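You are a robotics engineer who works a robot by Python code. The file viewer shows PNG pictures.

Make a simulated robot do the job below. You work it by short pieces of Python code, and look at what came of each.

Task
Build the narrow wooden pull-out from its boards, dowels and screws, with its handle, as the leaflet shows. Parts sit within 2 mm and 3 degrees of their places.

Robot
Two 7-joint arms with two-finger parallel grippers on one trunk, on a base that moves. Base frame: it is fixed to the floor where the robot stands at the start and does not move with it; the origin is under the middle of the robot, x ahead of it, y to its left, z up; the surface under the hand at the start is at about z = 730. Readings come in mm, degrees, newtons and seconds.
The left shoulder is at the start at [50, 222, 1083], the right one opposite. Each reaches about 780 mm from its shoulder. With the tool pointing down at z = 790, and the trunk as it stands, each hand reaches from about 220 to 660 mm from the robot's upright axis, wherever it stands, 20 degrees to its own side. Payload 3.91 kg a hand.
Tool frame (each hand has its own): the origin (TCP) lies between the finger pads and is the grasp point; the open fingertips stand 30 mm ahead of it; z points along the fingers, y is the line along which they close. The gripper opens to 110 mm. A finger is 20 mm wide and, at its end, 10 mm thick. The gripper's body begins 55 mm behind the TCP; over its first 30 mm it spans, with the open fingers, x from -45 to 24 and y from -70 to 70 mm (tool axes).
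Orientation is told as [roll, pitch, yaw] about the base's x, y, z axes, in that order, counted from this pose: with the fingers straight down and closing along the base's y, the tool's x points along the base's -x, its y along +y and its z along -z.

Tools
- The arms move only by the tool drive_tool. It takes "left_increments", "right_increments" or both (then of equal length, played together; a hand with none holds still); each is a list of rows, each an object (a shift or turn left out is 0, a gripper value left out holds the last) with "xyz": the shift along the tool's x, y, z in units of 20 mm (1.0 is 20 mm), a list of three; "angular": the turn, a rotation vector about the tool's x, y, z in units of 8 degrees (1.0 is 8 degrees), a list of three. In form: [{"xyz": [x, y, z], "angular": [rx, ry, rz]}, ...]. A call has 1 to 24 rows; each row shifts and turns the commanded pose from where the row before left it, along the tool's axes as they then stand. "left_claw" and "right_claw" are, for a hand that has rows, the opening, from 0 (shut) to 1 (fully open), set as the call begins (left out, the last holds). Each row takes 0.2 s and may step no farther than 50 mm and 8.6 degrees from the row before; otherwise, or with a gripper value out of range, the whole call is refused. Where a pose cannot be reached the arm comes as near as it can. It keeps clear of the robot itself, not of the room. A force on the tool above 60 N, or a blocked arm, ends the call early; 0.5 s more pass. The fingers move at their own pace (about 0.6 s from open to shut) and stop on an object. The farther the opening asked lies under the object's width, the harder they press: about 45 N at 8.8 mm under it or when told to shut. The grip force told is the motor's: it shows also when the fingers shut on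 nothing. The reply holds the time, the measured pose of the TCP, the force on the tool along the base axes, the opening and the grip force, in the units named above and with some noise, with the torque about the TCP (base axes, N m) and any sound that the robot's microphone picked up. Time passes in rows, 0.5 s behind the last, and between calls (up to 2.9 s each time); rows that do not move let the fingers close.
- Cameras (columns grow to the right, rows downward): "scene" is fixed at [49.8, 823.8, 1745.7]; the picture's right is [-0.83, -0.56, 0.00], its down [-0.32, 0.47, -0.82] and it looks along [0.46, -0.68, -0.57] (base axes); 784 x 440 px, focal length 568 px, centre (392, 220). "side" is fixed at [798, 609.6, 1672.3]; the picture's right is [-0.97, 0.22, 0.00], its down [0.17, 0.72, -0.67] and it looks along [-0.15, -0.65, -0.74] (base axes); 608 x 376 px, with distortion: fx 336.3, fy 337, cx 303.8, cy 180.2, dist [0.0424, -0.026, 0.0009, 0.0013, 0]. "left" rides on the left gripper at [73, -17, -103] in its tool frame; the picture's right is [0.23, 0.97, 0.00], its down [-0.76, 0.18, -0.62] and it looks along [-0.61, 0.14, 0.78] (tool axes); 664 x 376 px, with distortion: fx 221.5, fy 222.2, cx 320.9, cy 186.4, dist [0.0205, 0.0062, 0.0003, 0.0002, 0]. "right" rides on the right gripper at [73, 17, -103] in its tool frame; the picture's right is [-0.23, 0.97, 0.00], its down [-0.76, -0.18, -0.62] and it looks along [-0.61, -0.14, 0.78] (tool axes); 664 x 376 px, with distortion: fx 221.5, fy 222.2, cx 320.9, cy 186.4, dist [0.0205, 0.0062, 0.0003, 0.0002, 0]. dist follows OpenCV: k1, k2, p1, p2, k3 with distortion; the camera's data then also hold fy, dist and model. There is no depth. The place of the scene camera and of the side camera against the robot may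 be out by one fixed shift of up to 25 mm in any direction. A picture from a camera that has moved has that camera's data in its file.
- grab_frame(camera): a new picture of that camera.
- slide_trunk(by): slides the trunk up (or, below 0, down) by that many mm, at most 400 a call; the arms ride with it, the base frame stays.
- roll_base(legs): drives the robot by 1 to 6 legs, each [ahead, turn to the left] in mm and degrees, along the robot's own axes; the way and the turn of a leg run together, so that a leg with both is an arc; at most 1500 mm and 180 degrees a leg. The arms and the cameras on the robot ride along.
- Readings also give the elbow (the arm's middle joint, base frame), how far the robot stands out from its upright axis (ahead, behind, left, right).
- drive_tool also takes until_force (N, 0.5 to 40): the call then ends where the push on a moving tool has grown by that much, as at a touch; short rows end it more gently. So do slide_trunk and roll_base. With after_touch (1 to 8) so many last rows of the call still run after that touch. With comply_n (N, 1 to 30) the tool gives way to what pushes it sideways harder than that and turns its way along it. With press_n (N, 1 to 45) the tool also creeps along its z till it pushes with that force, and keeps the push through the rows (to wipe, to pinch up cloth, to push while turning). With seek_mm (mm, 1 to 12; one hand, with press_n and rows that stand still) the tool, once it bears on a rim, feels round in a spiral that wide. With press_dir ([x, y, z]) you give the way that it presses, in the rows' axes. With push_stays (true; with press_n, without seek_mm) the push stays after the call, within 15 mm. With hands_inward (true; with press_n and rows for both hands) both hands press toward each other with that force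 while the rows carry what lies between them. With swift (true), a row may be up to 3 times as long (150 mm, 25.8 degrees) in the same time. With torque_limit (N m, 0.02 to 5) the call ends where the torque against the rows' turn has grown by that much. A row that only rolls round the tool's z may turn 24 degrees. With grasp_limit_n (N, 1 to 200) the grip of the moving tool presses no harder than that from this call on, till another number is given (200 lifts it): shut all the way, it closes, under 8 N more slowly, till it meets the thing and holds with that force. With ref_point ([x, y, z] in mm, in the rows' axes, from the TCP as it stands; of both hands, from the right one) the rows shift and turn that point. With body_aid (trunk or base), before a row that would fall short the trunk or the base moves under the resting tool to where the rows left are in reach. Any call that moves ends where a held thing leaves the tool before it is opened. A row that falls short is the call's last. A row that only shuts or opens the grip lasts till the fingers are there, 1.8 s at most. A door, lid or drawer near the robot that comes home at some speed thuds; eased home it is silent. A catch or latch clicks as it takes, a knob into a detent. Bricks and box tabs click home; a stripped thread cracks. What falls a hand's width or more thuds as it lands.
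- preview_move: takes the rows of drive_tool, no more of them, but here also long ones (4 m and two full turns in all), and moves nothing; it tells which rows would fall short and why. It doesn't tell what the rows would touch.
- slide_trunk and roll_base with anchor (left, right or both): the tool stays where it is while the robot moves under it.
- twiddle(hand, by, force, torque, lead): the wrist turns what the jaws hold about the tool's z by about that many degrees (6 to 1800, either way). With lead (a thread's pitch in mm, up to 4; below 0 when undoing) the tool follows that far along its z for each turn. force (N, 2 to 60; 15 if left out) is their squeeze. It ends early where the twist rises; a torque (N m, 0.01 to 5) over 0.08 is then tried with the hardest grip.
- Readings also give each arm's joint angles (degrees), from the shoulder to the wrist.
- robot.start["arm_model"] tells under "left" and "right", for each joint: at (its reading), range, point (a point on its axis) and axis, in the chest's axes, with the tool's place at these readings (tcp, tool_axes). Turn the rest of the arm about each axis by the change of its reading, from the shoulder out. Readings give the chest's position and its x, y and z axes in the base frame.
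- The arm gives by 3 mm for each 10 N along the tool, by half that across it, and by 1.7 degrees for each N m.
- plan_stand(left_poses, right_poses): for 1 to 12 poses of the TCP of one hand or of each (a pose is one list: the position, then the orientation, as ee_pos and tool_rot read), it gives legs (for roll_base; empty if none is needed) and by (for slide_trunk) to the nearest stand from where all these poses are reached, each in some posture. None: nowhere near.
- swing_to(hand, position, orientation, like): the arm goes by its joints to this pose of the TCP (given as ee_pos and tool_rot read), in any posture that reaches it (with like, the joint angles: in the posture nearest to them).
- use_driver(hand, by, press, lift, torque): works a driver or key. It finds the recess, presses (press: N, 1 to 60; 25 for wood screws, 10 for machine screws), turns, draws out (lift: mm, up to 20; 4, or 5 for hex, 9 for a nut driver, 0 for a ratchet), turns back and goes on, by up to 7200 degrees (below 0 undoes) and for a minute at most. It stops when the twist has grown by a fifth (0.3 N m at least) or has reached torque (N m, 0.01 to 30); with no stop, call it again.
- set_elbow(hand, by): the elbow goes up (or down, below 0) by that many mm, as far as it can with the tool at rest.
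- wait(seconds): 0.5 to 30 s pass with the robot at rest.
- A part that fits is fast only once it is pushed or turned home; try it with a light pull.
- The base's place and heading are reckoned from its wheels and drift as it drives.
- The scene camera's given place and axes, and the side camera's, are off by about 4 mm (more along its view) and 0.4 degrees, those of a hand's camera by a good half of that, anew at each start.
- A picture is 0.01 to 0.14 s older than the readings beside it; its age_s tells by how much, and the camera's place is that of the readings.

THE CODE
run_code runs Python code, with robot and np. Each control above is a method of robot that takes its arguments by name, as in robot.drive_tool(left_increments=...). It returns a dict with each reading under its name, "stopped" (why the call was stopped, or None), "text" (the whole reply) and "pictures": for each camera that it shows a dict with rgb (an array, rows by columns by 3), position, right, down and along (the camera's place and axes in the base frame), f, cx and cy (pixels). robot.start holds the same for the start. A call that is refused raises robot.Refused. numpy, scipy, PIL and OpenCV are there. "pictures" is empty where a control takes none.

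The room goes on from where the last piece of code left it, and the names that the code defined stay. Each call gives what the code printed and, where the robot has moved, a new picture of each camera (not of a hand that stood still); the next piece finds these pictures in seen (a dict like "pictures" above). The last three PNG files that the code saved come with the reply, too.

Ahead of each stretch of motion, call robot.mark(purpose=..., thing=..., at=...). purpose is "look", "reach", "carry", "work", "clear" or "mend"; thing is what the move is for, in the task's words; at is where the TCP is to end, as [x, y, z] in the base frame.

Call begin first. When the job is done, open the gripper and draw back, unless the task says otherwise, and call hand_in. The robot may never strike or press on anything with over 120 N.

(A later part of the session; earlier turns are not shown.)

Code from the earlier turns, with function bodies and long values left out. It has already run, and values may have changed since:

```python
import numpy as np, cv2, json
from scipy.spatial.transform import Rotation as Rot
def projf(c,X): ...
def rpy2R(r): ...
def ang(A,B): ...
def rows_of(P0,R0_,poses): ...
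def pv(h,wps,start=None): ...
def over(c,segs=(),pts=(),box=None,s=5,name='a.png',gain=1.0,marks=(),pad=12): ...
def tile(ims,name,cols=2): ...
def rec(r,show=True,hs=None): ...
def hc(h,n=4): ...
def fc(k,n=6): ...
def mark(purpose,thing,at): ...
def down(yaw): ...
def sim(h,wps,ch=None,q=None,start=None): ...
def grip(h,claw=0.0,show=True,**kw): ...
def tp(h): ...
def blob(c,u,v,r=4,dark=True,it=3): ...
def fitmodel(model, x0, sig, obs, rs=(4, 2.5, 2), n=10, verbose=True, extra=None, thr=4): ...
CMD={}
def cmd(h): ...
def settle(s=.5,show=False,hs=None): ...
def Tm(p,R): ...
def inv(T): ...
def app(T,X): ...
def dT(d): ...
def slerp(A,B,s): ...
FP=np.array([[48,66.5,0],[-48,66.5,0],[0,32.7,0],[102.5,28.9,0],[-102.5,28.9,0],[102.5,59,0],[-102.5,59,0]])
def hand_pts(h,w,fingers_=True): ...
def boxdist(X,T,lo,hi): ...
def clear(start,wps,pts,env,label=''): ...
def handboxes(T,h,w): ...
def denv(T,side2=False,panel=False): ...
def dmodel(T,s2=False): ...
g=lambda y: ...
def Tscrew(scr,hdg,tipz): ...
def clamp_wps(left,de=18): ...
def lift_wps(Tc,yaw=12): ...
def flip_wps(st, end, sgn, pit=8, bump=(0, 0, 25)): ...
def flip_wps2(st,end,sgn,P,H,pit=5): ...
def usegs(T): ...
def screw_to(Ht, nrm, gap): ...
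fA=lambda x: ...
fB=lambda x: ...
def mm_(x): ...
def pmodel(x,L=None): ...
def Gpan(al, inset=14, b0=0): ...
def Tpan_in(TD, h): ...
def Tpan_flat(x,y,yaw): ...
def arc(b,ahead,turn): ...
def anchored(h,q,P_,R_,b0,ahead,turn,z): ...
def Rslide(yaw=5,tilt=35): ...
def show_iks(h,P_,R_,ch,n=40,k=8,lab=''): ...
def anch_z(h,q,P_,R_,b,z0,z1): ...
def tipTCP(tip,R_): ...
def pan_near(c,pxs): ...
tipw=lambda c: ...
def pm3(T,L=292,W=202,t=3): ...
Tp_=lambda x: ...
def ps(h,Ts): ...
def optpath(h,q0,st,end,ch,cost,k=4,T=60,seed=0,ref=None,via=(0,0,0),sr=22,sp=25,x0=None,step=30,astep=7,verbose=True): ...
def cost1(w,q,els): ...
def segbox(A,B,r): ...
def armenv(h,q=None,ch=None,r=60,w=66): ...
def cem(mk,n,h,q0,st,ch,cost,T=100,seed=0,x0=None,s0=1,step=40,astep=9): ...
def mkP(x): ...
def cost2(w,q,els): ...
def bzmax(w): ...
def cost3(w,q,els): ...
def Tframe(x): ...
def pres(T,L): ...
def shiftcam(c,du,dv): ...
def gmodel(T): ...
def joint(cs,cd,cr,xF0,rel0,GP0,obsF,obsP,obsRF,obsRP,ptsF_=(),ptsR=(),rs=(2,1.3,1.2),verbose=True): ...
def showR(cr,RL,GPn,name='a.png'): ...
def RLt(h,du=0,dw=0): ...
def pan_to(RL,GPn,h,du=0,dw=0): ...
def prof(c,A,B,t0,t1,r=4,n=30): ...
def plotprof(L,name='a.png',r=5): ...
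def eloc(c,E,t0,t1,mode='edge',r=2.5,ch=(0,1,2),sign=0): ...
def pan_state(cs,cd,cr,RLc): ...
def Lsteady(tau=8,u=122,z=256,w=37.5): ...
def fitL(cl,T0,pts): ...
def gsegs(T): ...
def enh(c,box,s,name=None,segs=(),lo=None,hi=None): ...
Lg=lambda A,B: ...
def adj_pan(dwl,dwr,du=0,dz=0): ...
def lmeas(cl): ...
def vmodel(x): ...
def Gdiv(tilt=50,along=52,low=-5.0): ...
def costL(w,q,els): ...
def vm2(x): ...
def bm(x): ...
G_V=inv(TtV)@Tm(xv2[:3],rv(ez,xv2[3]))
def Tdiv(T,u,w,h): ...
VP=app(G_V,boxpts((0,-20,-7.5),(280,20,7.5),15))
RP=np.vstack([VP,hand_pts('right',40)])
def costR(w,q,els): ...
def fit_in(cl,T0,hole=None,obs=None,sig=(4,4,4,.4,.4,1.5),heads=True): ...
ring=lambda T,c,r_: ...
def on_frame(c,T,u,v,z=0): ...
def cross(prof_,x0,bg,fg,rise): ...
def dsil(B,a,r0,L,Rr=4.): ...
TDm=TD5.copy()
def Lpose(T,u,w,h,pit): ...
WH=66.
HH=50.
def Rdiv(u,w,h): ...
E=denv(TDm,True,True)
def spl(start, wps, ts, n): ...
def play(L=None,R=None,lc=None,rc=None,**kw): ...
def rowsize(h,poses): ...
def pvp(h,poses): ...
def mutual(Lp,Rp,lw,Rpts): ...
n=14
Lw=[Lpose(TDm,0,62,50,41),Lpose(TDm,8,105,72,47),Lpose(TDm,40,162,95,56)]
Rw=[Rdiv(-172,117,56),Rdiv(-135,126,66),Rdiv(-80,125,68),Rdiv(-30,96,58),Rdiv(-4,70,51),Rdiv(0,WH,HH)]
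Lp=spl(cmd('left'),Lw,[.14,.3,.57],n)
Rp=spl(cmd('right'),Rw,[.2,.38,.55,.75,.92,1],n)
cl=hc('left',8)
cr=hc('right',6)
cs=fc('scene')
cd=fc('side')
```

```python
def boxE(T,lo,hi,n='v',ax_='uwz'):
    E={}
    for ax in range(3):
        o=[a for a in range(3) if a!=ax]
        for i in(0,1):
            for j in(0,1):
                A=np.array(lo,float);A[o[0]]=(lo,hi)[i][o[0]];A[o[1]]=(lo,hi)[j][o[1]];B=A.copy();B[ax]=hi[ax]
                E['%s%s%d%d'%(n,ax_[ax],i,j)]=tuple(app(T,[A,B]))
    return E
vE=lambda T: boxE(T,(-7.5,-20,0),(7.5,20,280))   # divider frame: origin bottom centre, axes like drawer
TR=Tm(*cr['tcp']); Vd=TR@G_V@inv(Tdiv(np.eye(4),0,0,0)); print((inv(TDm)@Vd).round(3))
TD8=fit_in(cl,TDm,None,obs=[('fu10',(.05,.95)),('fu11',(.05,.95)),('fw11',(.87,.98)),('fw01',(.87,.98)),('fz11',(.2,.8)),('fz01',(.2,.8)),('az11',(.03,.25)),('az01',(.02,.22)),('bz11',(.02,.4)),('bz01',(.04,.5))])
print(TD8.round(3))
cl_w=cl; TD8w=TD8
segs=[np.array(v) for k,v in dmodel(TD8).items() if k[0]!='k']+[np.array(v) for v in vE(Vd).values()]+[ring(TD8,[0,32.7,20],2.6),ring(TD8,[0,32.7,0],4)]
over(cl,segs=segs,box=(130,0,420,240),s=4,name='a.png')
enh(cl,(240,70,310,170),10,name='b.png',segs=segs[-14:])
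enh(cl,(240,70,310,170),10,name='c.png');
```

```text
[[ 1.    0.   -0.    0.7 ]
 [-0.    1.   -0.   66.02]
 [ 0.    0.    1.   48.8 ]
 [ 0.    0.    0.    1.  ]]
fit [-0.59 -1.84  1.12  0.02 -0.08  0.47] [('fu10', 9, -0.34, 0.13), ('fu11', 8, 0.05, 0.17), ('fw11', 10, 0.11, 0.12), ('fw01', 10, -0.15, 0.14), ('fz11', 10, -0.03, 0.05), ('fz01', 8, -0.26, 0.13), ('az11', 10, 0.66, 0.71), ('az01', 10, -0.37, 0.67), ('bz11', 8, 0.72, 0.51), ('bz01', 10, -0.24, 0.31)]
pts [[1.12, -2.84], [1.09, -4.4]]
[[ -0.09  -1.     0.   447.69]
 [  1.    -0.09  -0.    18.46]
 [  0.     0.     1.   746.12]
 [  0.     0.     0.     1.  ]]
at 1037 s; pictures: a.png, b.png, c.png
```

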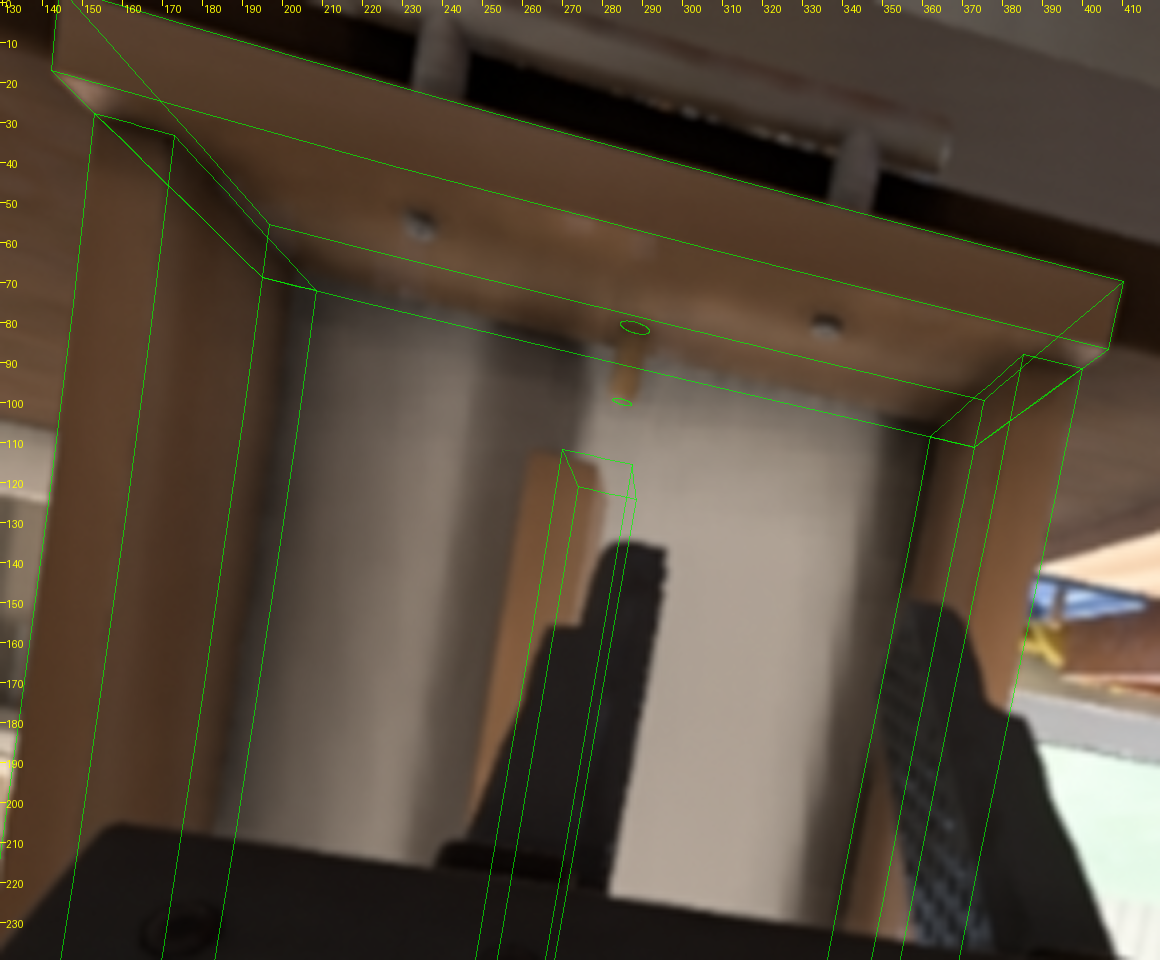

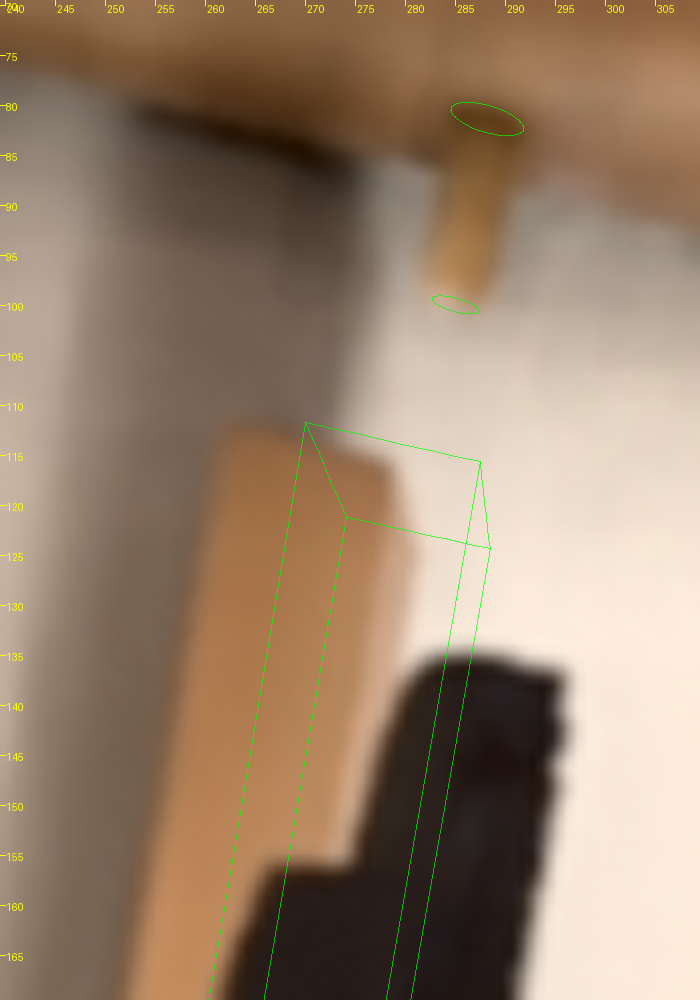

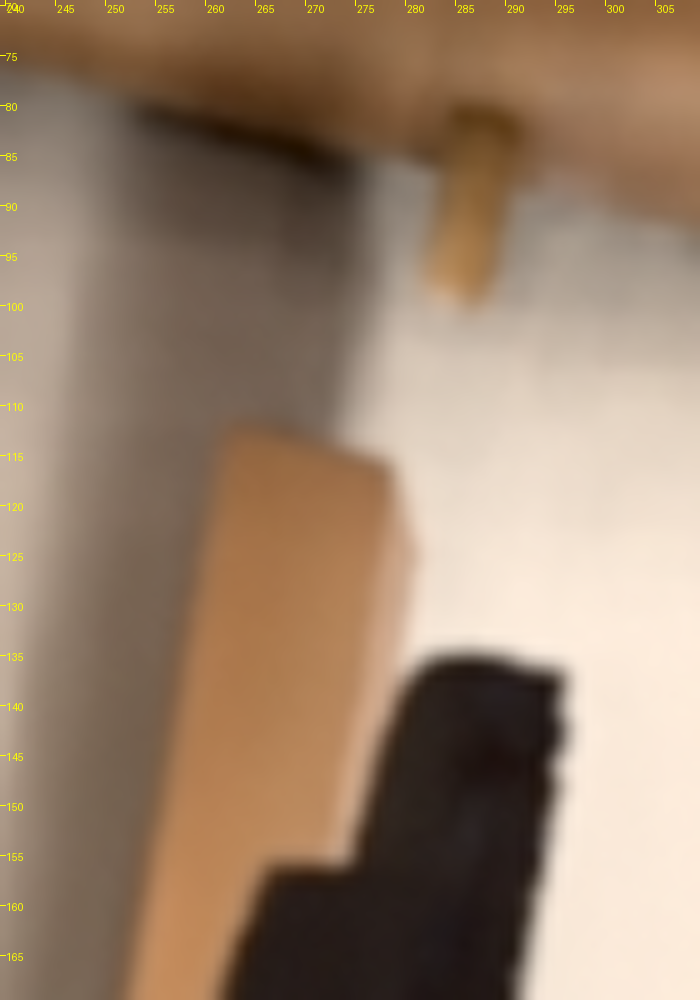

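```python
segs=[np.array(v) for k,v in dmodel(TDm).items() if k[0]!='k']+[np.array(v) for v in vE(Vd).values()]
a=over(cs,segs=segs,box=(420,220,540,420),s=5,name=None); b=over(cs,box=(420,220,540,420),s=5,name=None); tile([a,b],'a.png')
a=over(cd,segs=segs,box=(345,115,435,255),s=7,name=None); b=over(cd,box=(345,115,435,255),s=7,name=None); tile([a,b],'b.png')
over(cr,segs=segs,box=(0,0,420,240),s=3,name='c.png');
```

```text
at 1037 s; pictures: a.png, b.png, c.png
```

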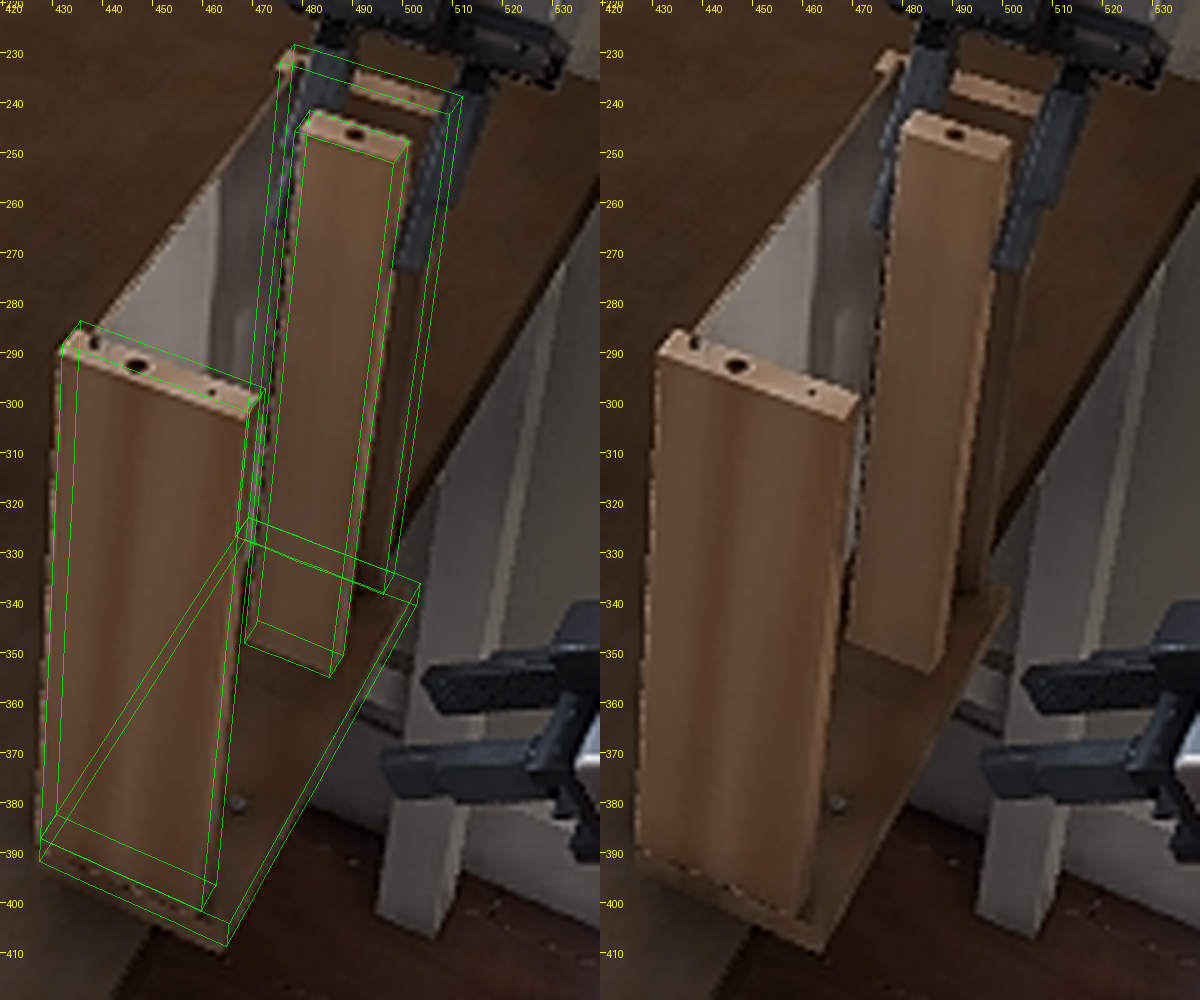

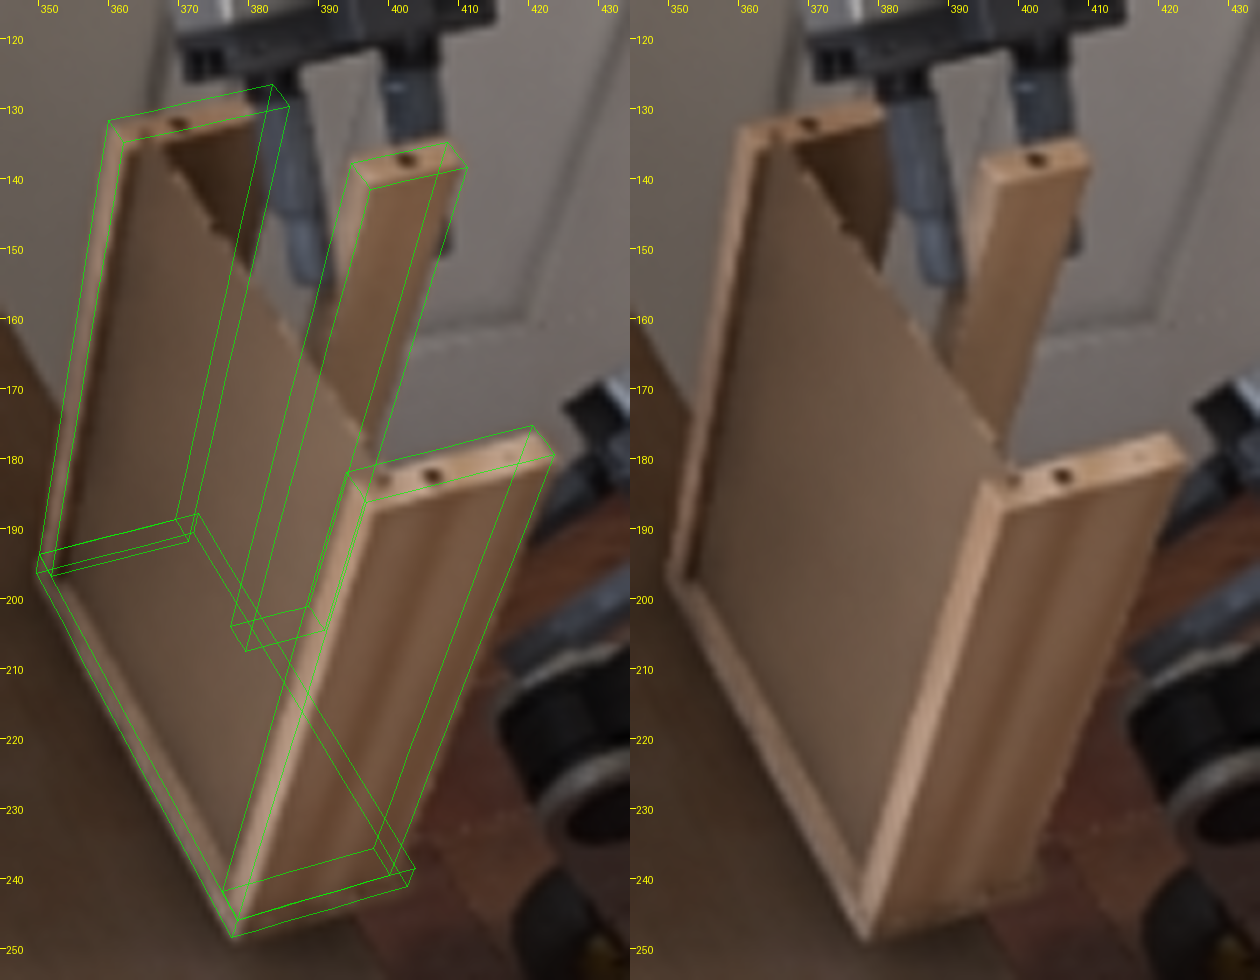

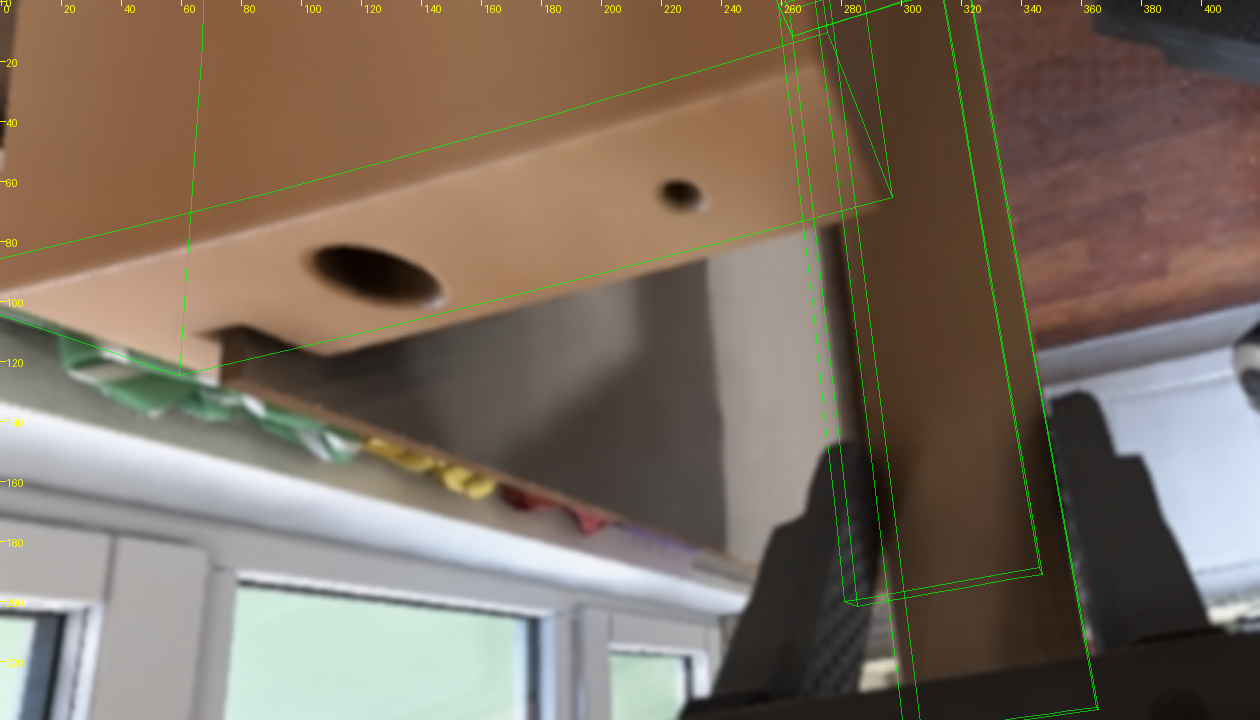

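```python
def fit_drawer_cam(c,T0,obs,pts=(),sig=(6,6,6,.5,.5,1.0),rs=(2.5,1.5,1.5),thr=3):
    P=np.array([p for p in pts]); 
    hb=np.array([blob(c,*projf(c,app(T0,p))[0],3) for p in P]) if len(P) else None
    x=fitmodel(lambda x:dmodel(T0@dT(x)),np.zeros(6),sig,[(c,k,t) for k,t in obs],rs=rs,thr=thr,extra=(lambda x:((projf(c,app(T0@dT(x),P))-hb)/.25).ravel()) if len(P) else None)
    T=T0@dT(x)
    if len(P): print('pts',(projf(c,app(T,P))-hb).round(2).tolist())
    return T
TDs=fit_drawer_cam(cs,TDm@dT([3,0,0,0,0,0]),[('az10',(.1,.9)),('aw11',(.1,.9)),('aw01',(.3,.9)),('az01',(.1,.5)),('fu10',(.1,.9)),('fw10',(.1,.9)),('bw01',(.45,.9))],[(102.5,29.05,280)])
TDd=fit_drawer_cam(cd,TDm@dT([3,0,0,0,0,0]),[('aw11',(.1,.9)),('aw01',(.3,.9)),('az11',(.1,.9)),('bz00',(.1,.9)),('bw01',(.1,.6)),('fu00',(.1,.9)),('au11',(.2,.8))],[(102.5,29.05,280),(-102.5,29.05,280)])
print(TDs[:3,3].round(1),TDd[:3,3].round(1))
def relcam(c,T):  # camera expressed in drawer frame
    d=dict(c); Ti=inv(T); d['position']=app(Ti,c['position'])
    for k in('right','down','along'): d[k]=Ti[:3,:3]@np.array(c[k])
    return d
ks,kd,kl=relcam(cs,TDs),relcam(cd,TDd),relcam(cl,TD8)
V0=Tm(np.array([-6.,67.5,48.5]),np.eye(3))@dT([0,0,0,0,1.0,0])
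obsV=[(kl,'vz01',(.03,.25)),(kl,'vu10',(.2,.8)),(kl,'vz10',(.02,.1)),(ks,'vz10',(.05,.9)),(ks,'vz01',(.05,.7)),(ks,'vw10',(.15,.85)),(ks,'vw11',(.15,.85)),(ks,'vw01',(.15,.85)),(kd,'vz11',(.6,.95)),(kd,'vw11',(.15,.85)),(kd,'vw01',(.15,.85)),(kd,'vz00',(.85,.97))]
hs_,hd_=blob(cs,490.5,246,3),blob(cd,402.5,137.3,3)
x=fitmodel(lambda x:vE(V0@dT(x)),np.zeros(6),(5,5,5,2,2,1),obsV,rs=(2.5,1.5,1.5),thr=3,extra=lambda x:np.r_[(projf(ks,app(V0@dT(x),[0,0,280]))[0]-hs_)/.25,(projf(kd,app(V0@dT(x),[0,0,280]))[0]-hd_)/.25])
V1=V0@dT(x); print(V1.round(3),app(V1,[0,0,280]).round(1))
segs=[np.array(v) for v in vE(V1).values()]
tile([over(ks,segs=segs,box=(455,230,515,365),s=7,name=None),enh(kl,(240,70,310,200),7,segs=segs)],'a.png')
```

```text
fit [ 1.96 -2.48 -0.25 -0.14  0.02  0.96] [('az10', 10, 0.09, 0.22), ('aw11', 10, 0.01, 0.05), ('aw01', 8, 0.03, 0.14), ('az01', 10, -0.11, 0.14), ('fu10', 10, -0.02, 0.47), ('fw10', 10, 0.0, 0.32), ('bw01', 10, -0.01, 0.07)]
pts [[-0.01, 0.1]]
fit [ 1.71 -0.91 -0.84 -0.01 -0.2   0.32] [('aw11', 10, 0.11, 0.07), ('aw01', 9, -0.09, 0.09), ('az11', 10, -0.0, 0.08), ('bz00', 9, 0.08, 0.11), ('bw01', 10, -0.08, 0.56), ('fu00', 10, 0.01, 0.13), ('au11', 10, -0.04, 0.1)]
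pts [[0.05, 0.1], [0.17, -0.44]]
[447.9  24.  744.8] [446.3  23.7 744.2]
fit [ 0.92 -0.22  0.74 -0.17 -1.18 -2.06] [('vz01', 10, -0.1, 0.13), ('vu10', 10, 0.07, 0.45), ('vz10', 9, 0.09, 0.5), ('vz10', 9, 0.15, 0.64), ('vz01', 10, 0.14, 0.03), ('vw10', 10, -0.06, 0.07), ('vw11', 10, -0.04, 0.75), ('vw01', 10, 0.23, 0.09), ('vz11', 10, -0.11, 0.69), ('vw11', 10, -0.16, 0.66), ('vw01', 10, -0.2, 0.21), ('vz00', 8, 0.04, 0.77)]
[[ 1.    0.04 -0.   -5.07]
 [-0.04  1.    0.   67.28]
 [ 0.   -0.    1.   49.23]
 [ 0.    0.    0.    1.  ]] [ -5.9  68.2 329.2]
at 1037 s; pictures: a.png
```

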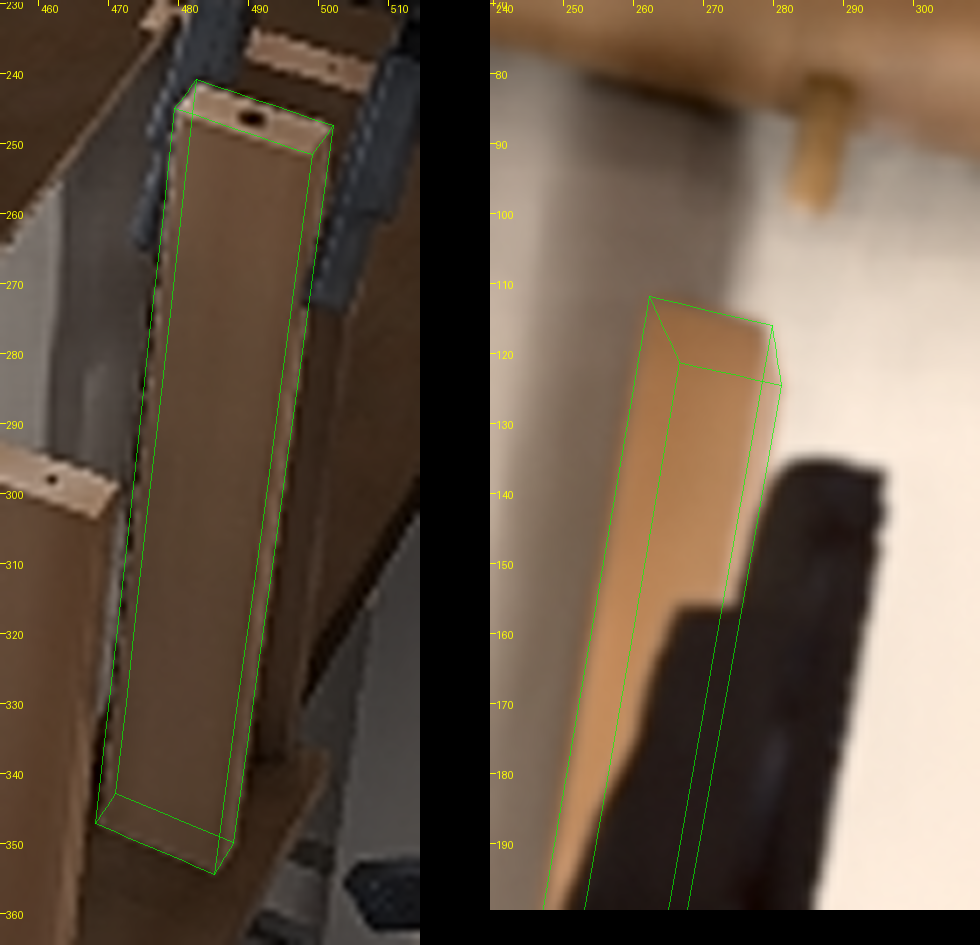

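```python
Tq=TD8@dT([0,0,0,0,0,-0.5]); Tq[:3,:3]=down(94.6)@np.linalg.inv(down(0)); Tq[:3,3]=TD8[:3,3]
uv_,wv_=app(inv(Tq)@TD8,[-5.2,67.4,49.2])[:2]
Lw=[Lpose(Tq,uv_+8,135,104,56),Lpose(Tq,uv_,105,107,56),Lpose(Tq,uv_,wv_+15.3,107,56)]
CMD.pop('left',None)
Lp=spl(cmd('left'),Lw,[.4,.7,1],9); Lp.append(Lp[-1])
print(rowsize('left',Lp),pvp('left',Lp))
Ev=dict(denv(TD8,True,True)); Ev['div']=(TD8@V1,(-7.5,-20,0),(7.5,20,280))
clear(cmd('left'),Lp,hand_pts('left',39),Ev,'L')
mark('reach','divider',Lw[-1][0])
r=play(L=Lp)
cl=hc('left',8); cs=fc('scene')
segs=[np.array(v) for k,v in dmodel(TD8).items() if k[0]!='k']+[np.array(v) for v in vE(TD8@V1).values()]+[ring(TD8,[0,32.7,20],2.6),ring(TD8,[0,32.7,0],4)]
over(cl,segs=segs,box=(100,0,560,260),s=3,name='a.png');
```

```text
(np.float64(15.7), np.float64(0.2)) every row is in reach
  clear L {'side1': (41, [366, 6, 853]), 'side2': (35, [366, 6, 853]), 'panel': (40, [366, 6, 853]), 'div': (10, [329, 6, 852])}
t=1039.6 stopped=None
  L p=[363.6   7.1 855.4] rpy=[ -0.1 -56.3   4.6] F=[0.4, 0.4, 0.4] T=[0.01, -0.01, -0.03] w=39.2 g=0.0 q=[37, 10, -73, 109, -17, -100, 76] el=[179, 272, 889]
  | stops so far: 2, the hardest at 65 N
  err left [ 2.2 -1.  -2.3] 0.33
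at 1040 s; pictures: scene, left, side, a.png
```

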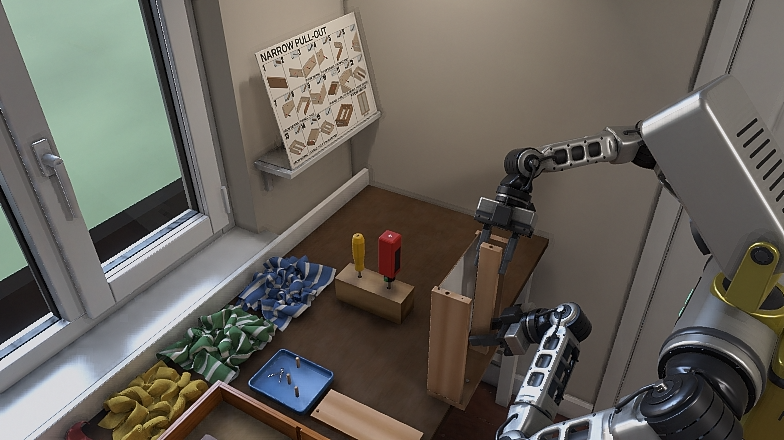

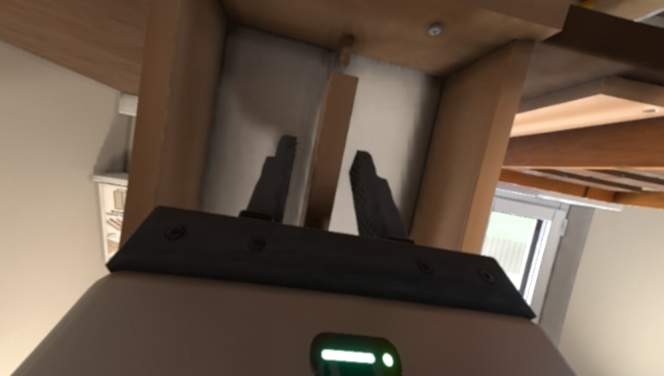

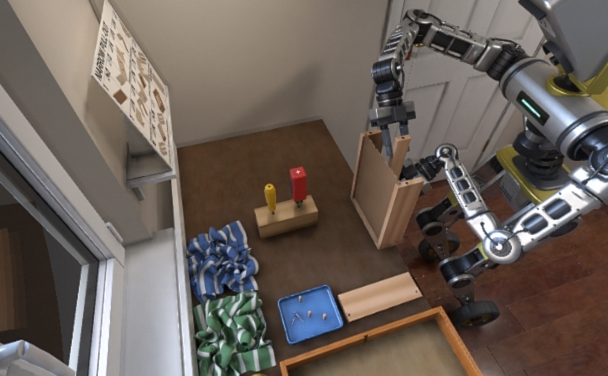

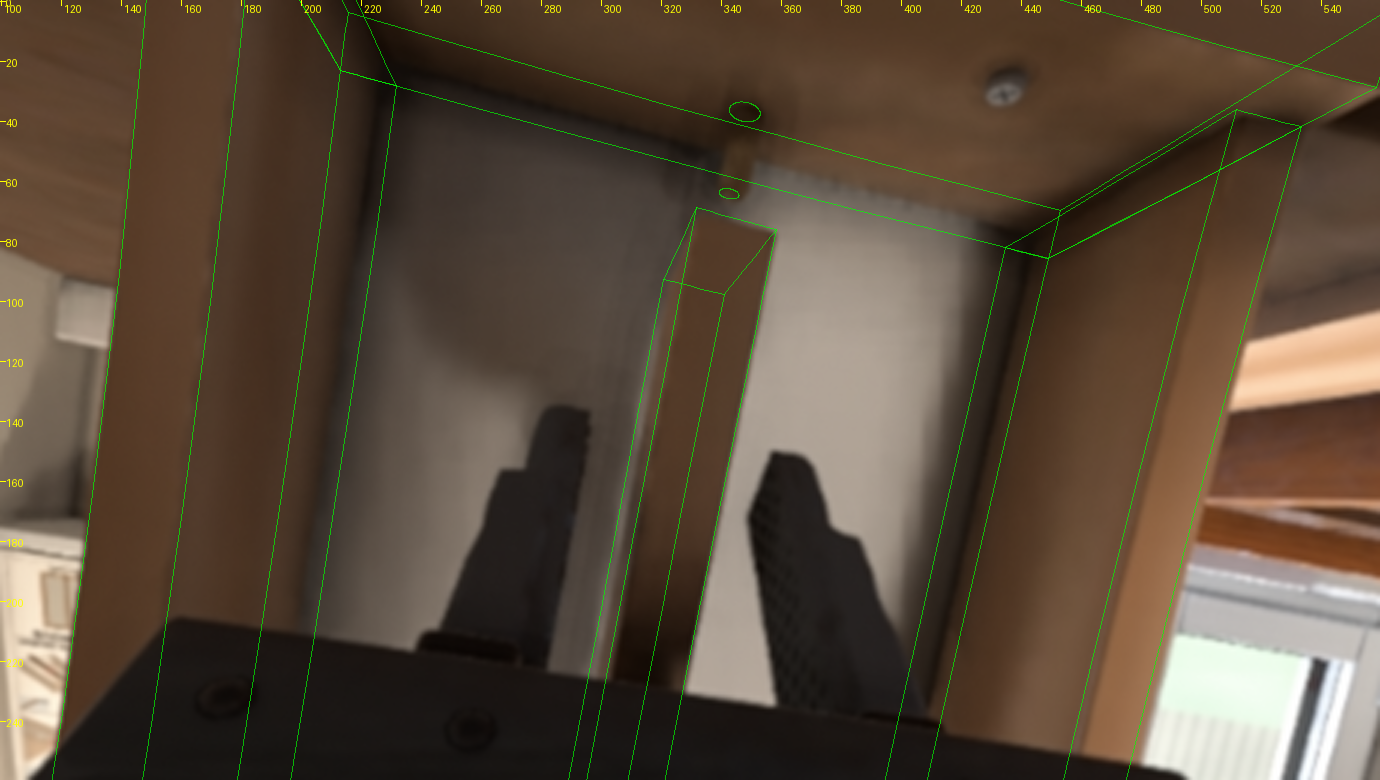

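```python
Tn=Tm(*cl['tcp'])
hb=blob(cl,434.5,29.5,10,dark=False)
obs=[('fw11',(.87,.98)),('az11',(.03,.5)),('az01',(.05,.5)),('bz11',(.15,.6)),('bz01',(.15,.6)),('au10',(.2,.8)),('aw00',(.3,.9))]
x=fitmodel(lambda x:dmodel(TD8@dT(x)),np.zeros(6),(3,3,3,.3,.3,.7),[(cl,k,t_) for k,t_ in obs],rs=(4,2.5,2),thr=1.2,extra=lambda x:(projf(cl,app(TD8@dT(x),FP[0]+[0,0,2]))[0]-hb)/1.5)
TD9=TD8@dT(x); print(TD9[:3,3].round(1))
V2g=TD9@V1
x=fitmodel(lambda x:vE(V2g@dT(x)),np.zeros(6),(3,3,3,.3,.5,1),[(cl,'vz11',(.02,.4)),(cl,'vz01',(.02,.3)),(cl,'vu10',(.15,.85)),(cl,'vz00',(.03,.4)),(cl,'vw00',(.15,.85))],rs=(3,2,2),thr=1.2)
V2=V2g@dT(x); print('div in drawer',(inv(TD9)@V2).round(3)); print('div in tool',(inv(Tn)@V2).round(3)); print('TCP in div',app(inv(V2),Tn[:3,3]).round(2))
segs=[np.array(v) for k,v in dmodel(TD9).items() if k[0]!='k']+[np.array(v) for v in vE(V2).values()]+[ring(TD9,[0,32.7,20],2.6),ring(TD9,[0,32.7,0],4)]
tile([enh(cl,(300,25,380,155),7,segs=segs),enh(cl,(300,25,380,155),7)],'a.png')
```

```text
fit [ 1.16  1.86  2.02  0.16 -0.26  1.67] [('fw11', 10, 0.14, 0.2), ('az11', 6, 1.56, 0.82), ('az01', 9, -0.18, 0.9), ('bz11', 8, 0.14, 0.88), ('bz01', 10, -0.03, 0.33), ('au10', 10, -0.18, 0.82), ('aw00', 7, 0.75, 1.21)]
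[445.7  19.5 748.1]
fit [ 0.84  9.58  3.15 -0.08 -0.23  3.2 ] [('vz11', 6, -0.14, 0.39), ('vz01', 7, 0.64, 0.49), ('vu10', 10, -0.0, 0.2), ('vz00', 7, -0.08, 0.36), ('vw00', 10, 0.4, 0.87)]
div in drawer [[ 1.   -0.02 -0.01 -3.9 ]
 [ 0.02  1.    0.01 76.84]
 [ 0.01 -0.01  1.   52.35]
 [ 0.    0.    0.    1.  ]]
div in tool [[ 0.02  0.56 -0.83 41.94]
 [ 1.   -0.06 -0.01 -1.24]
 [-0.06 -0.83 -0.56 35.68]
 [ 0.    0.    0.    1.  ]]
TCP in div [ 2.39  6.23 54.67]
at 1040 s; pictures: a.png
```

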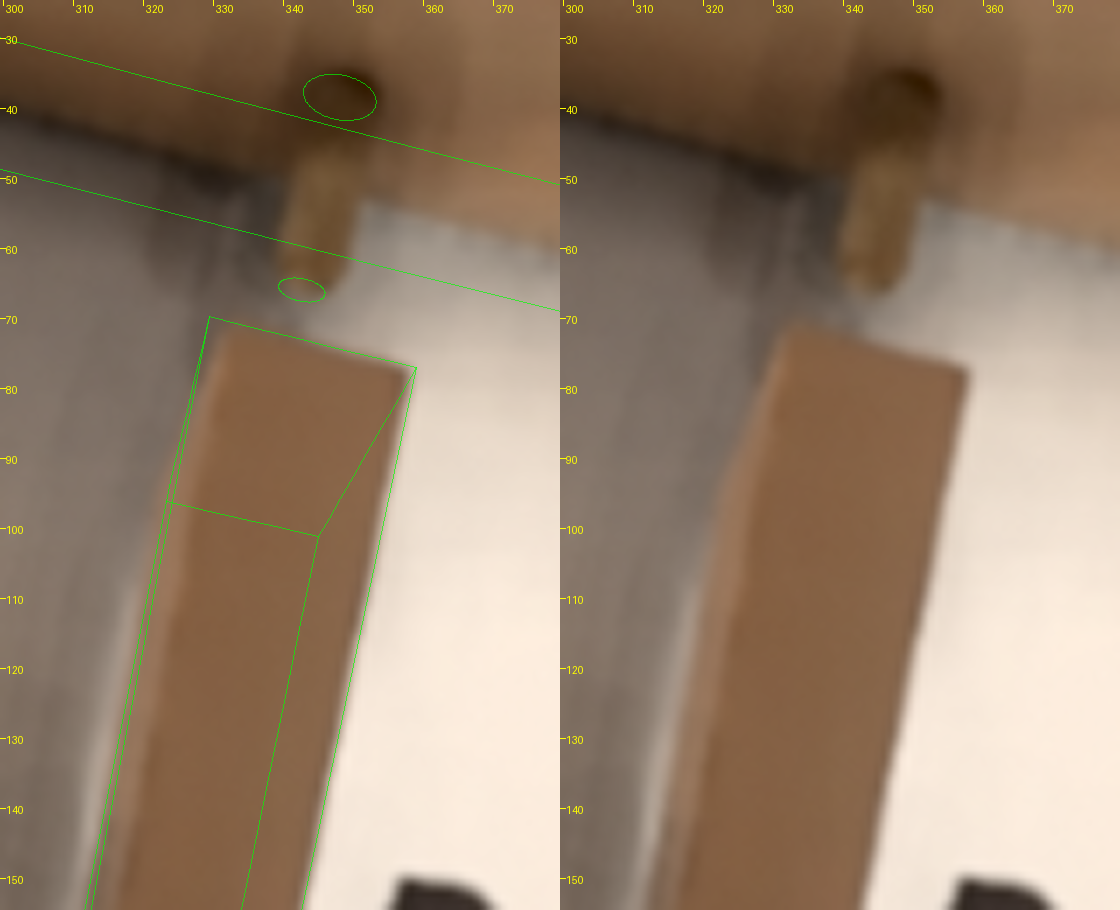

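```python
print('TCP in div (told)',app(inv(TD8@V1),Tn[:3,3]).round(2))
cl_g0=cl
grip('left',0.0); settle(.5,True)
cl=hc('left',8); cs=fc('scene',8); cd=fc('side',8); cr=hc('right',4)
tile([enh(cl_g0,(290,25,380,235),5),enh(cl,(290,25,380,235),5)],'a.png')
```

```text
TCP in div (told) [ 0.87 17.38 60.07]
t=1040.2 stopped=None
  L p=[363.7   7.2 855.3] rpy=[  0.  -56.3   4.5] F=[-0.6, -0.7, 1.0] T=[0.03, -0.02, -0.05] w=14.5 g=45.0 q=[37, 10, -73, 109, -17, -100, 76] el=[179, 272, 889]
  | stops so far: 2, the hardest at 65 N
t=1040.7 stopped=None
  L p=[363.7   7.1 855.4] rpy=[ -0.  -56.3   4.5] F=[0.4, -1.8, 0.1] T=[0.03, 0.0, -0.03] w=14.5 g=45.1 q=[37, 10, -73, 109, -17, -100, 76] el=[179, 272, 889]
  R p=[ 381.6  -11.5 1038.4] rpy=[ -0.2 -39.9  94.7] F=[0.1, 0.9, -1.3] T=[-0.01, 0.0, -0.01] w=39.5 g=45.3 q=[106, 33, -100, 92, -48, 60, 130] el=[201, -354, 1186]
  | stops so far: 2, the hardest at 65 N
at 1041 s; pictures: scene, left, side, a.png
```

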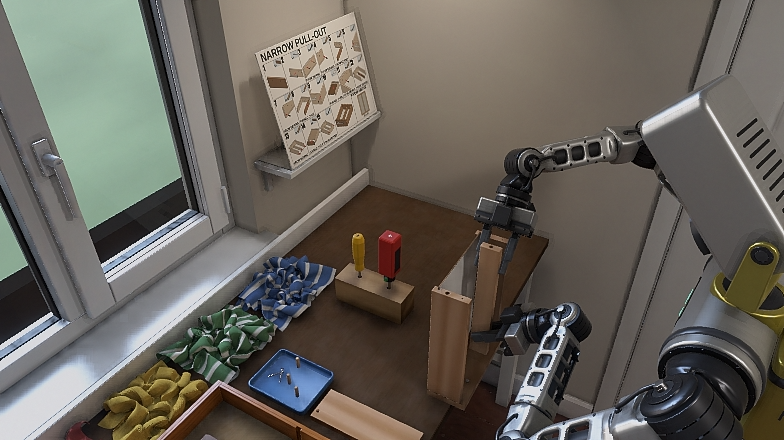

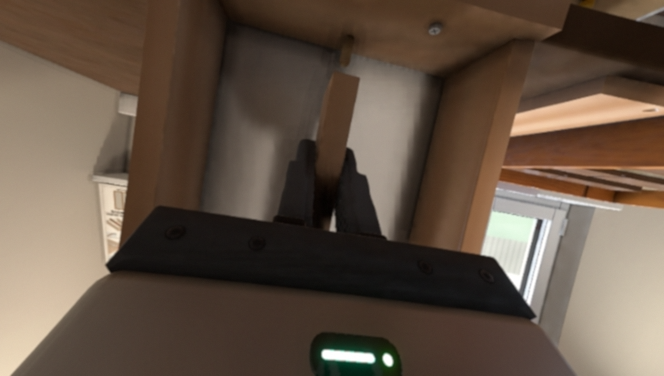

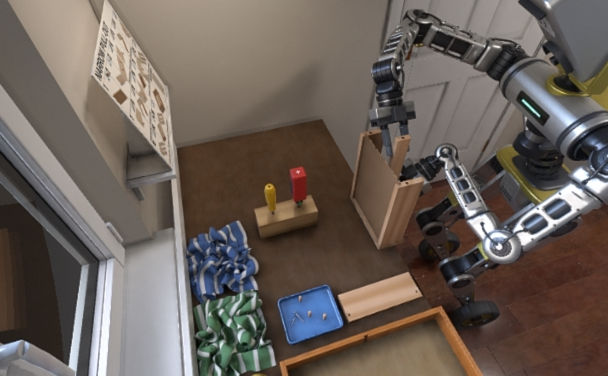

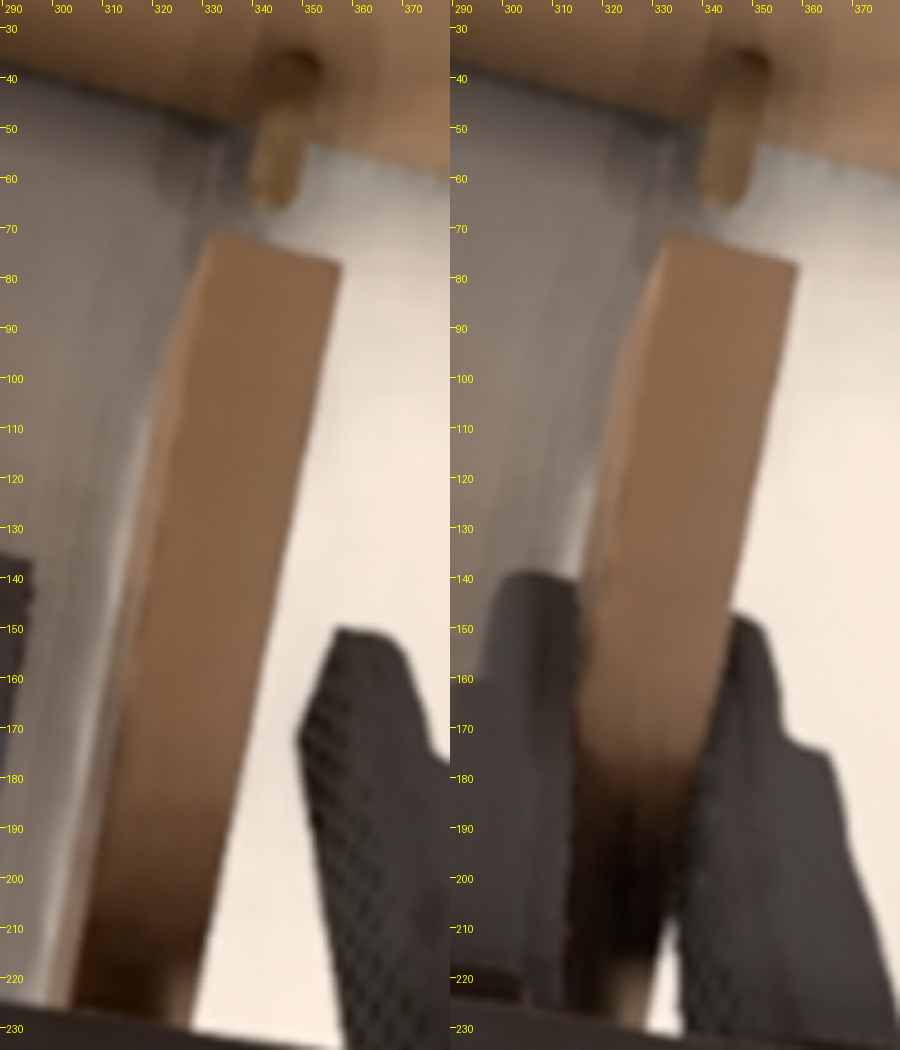

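```python
ks,kd=relcam(cs,TDs),relcam(cd,TDd)
obsF=[(ks,'vz10',(.35,.9)),(ks,'vz01',(.35,.7)),(ks,'vz01',(.01,.1)),(ks,'vw10',(.4,.9)),(ks,'vw01',(.15,.85)),(kd,'vw01',(.15,.85))]
hs_,hd_=blob(cs,490.5,246,3),blob(cd,402.5,137.3,3); print(hs_,hd_)
x=fitmodel(lambda x:vE(V1@dT(x)),np.zeros(6),(1,1,1,.3,.3,.5),obsF,rs=(1.5,1.5),thr=3,extra=lambda x:np.r_[(projf(ks,app(V1@dT(x),[0,0,280]))[0]-hs_)/.25,(projf(kd,app(V1@dT(x),[0,0,280]))[0]-hd_)/.25])
V3=V1@dT(x); print(V3.round(3),app(V3,[0,0,280]).round(1))
def Rpush(T,u,w,h,tilt=0,yaw=0):  # fingertip centre at (u,w,h)
    R_=rpy2R([0,-tilt,94.6+yaw]); return app(T,[u,w,h])-R_[:,2]*30,R_
TDr2=TDm.copy(); TDr2[:3,3]+=[0.5,5,0]
pR,RR=tp('right')
for tilt in(0,10,20):
    Rw=[(pR-RR[:,2]*45+[0,0,15],RR),Rpush(TDr2,-35,55,350,tilt+15),Rpush(TDr2,0,33,345,tilt)]
    print(tilt,pv('right',Rw+[Rpush(TDr2,0,33,280,tilt)])); sim('right',Rw); sim('right',Rw+[Rpush(TDr2,0,33,280,tilt)])
```

```text
[490.67 246.5 ] [402.37 137.2 ]
fit [-0.26  0.18 -1.31  0.06 -0.26  0.09] [('vz10', 10, 0.17, 0.35), ('vz01', 9, 0.02, 0.11), ('vz01', 9, -0.05, 0.14), ('vw10', 10, 0.03, 0.06), ('vw01', 10, 0.1, 0.11), ('vw01', 10, -0.18, 0.23)]
[[ 1.    0.03 -0.01 -5.32]
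 [-0.03  1.    0.   67.47]
 [ 0.01 -0.    1.   47.92]
 [ 0.    0.    0.    1.  ]] [ -7.4  68.2 327.9]
0 every row is in reach
  sim right q [ 122.   -1. -107.   57.  -54.   95.  135.] err 0.0 minmargin 20 elbow [ 216. -186. 1275.] y -364.0 -186.0 zmin 1196.0
  sim right q [ 118.    2. -110.   65.  -57.   86.  139.] err 0.0 minmargin 20 elbow [ 227. -199. 1254.] y -364.0 -186.0 zmin 1196.0
10 every row is in reach
  sim right q [ 121.    6. -104.   62.  -51.   88.  135.] err 0.0 minmargin 27 elbow [ 217. -222. 1269.] y -364.0 -222.0 zmin 1196.0
  sim right q [ 116.    9. -108.   70.  -55.   80.  137.] err 0.0 minmargin 27 elbow [ 228. -235. 1246.] y -364.0 -222.0 zmin 1196.0
20 every row is in reach
  sim right q [ 118.   13. -102.   67.  -48.   82.  134.] err 0.0 minmargin 33 elbow [ 218. -256. 1256.] y -364.0 -256.0 zmin 1196.0
  sim right q [ 113.   15. -105.   74.  -52.   74.  135.] err 0.0 minmargin 33 elbow [ 226. -268. 1231.] y -364.0 -256.0 zmin 1196.0
at 1041 s; pictures: scene, side
```

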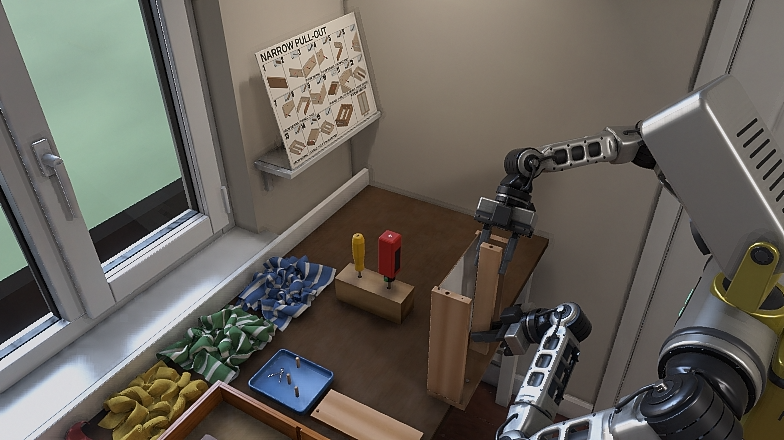

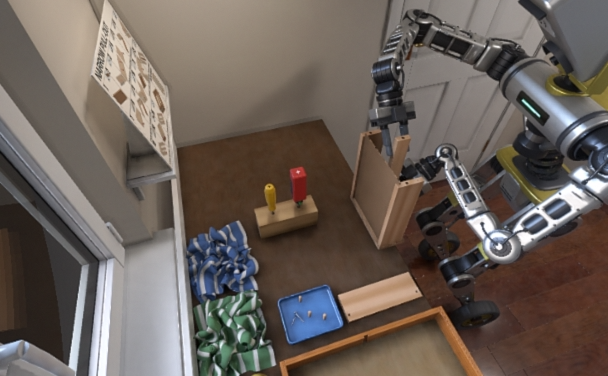

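```python
TDr2=TDm@dT([6.5,-2,0,0,0,0])
Vn=V1.copy(); Vn[:3,3]=[-5.0,67.4,48.6]; Vn[:3,:3]=Rot.from_rotvec(np.radians([-0.16,-0.25,-0.4])).as_matrix()
Tn=Tm(*cl['tcp']); G_LV=inv(Tn)@TD8@Vn; print(G_LV.round(3))
def Ldiv(T,u,w,h,lean=0.,yaw=0.,G=None): 
    X=T@dT([u,w,h,-lean,0,yaw])@inv(G_LV if G is None else G); return X[:3,3],X[:3,:3]
CMD.clear(); n=13
pR,RR=cmd('right')
Rw=[(pR-RR[:,2]*35+[0,0,18],slerp(RR,Rpush(TDr2,0,0,0)[1],.2)),Rpush(TDr2,-28,62,342,18),Rpush(TDr2,0,33,335,0)]
Rp=spl(cmd('right'),Rw,[.25,.52,1],n)
Lw=[cmd('left'),Ldiv(TD8,-2,50,38,.3),Ldiv(TD8,0,35.5,27,.3)]
Lp=spl(cmd('left'),Lw,[.4,.7,1],n)
print(rowsize('left',Lp),rowsize('right',Rp),pvp('left',Lp),pvp('right',Rp))
print([round(float(boxdist(app(inv(TDr2)@Tm(*b),hand_pts('right',55)),inv(TD8)@Tm(*a)@G_LV,(-7.5,-20,0),(7.5,20,280)).min()),1) for a,b in zip(Lp,Rp)])
clear(cmd('right'),Rp,hand_pts('right',55),denv(TDr2,True,True),'R'); clear(cmd('left'),Lp,hand_pts('left',15),denv(TD8,True,True),'L')
```

```text
[[-0.    0.56 -0.83 40.92]
 [ 1.   -0.   -0.01 -0.98]
 [-0.01 -0.83 -0.56 48.08]
 [ 0.    0.    0.    1.  ]]
(np.float64(6.9), np.float64(0.2)) (np.float64(19.0), np.float64(4.3)) every row is in reach every row is in reach
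[7.1, 12.9, 17.1, 17.3, 15.8, 18.6, 21.5, 23.1, 24.4, 25.6, 27.2, 28.1, 28.3]
  clear R {'side2': (41, [382, -12, 1038]), 'panel': (9, [382, -12, 1038])}
  clear L {'side1': (23, [395, 15, 834]), 'side2': (27, [391, 14, 837]), 'panel': (10, [395, 15, 834])}
at 1041 s; pictures: scene, side
```

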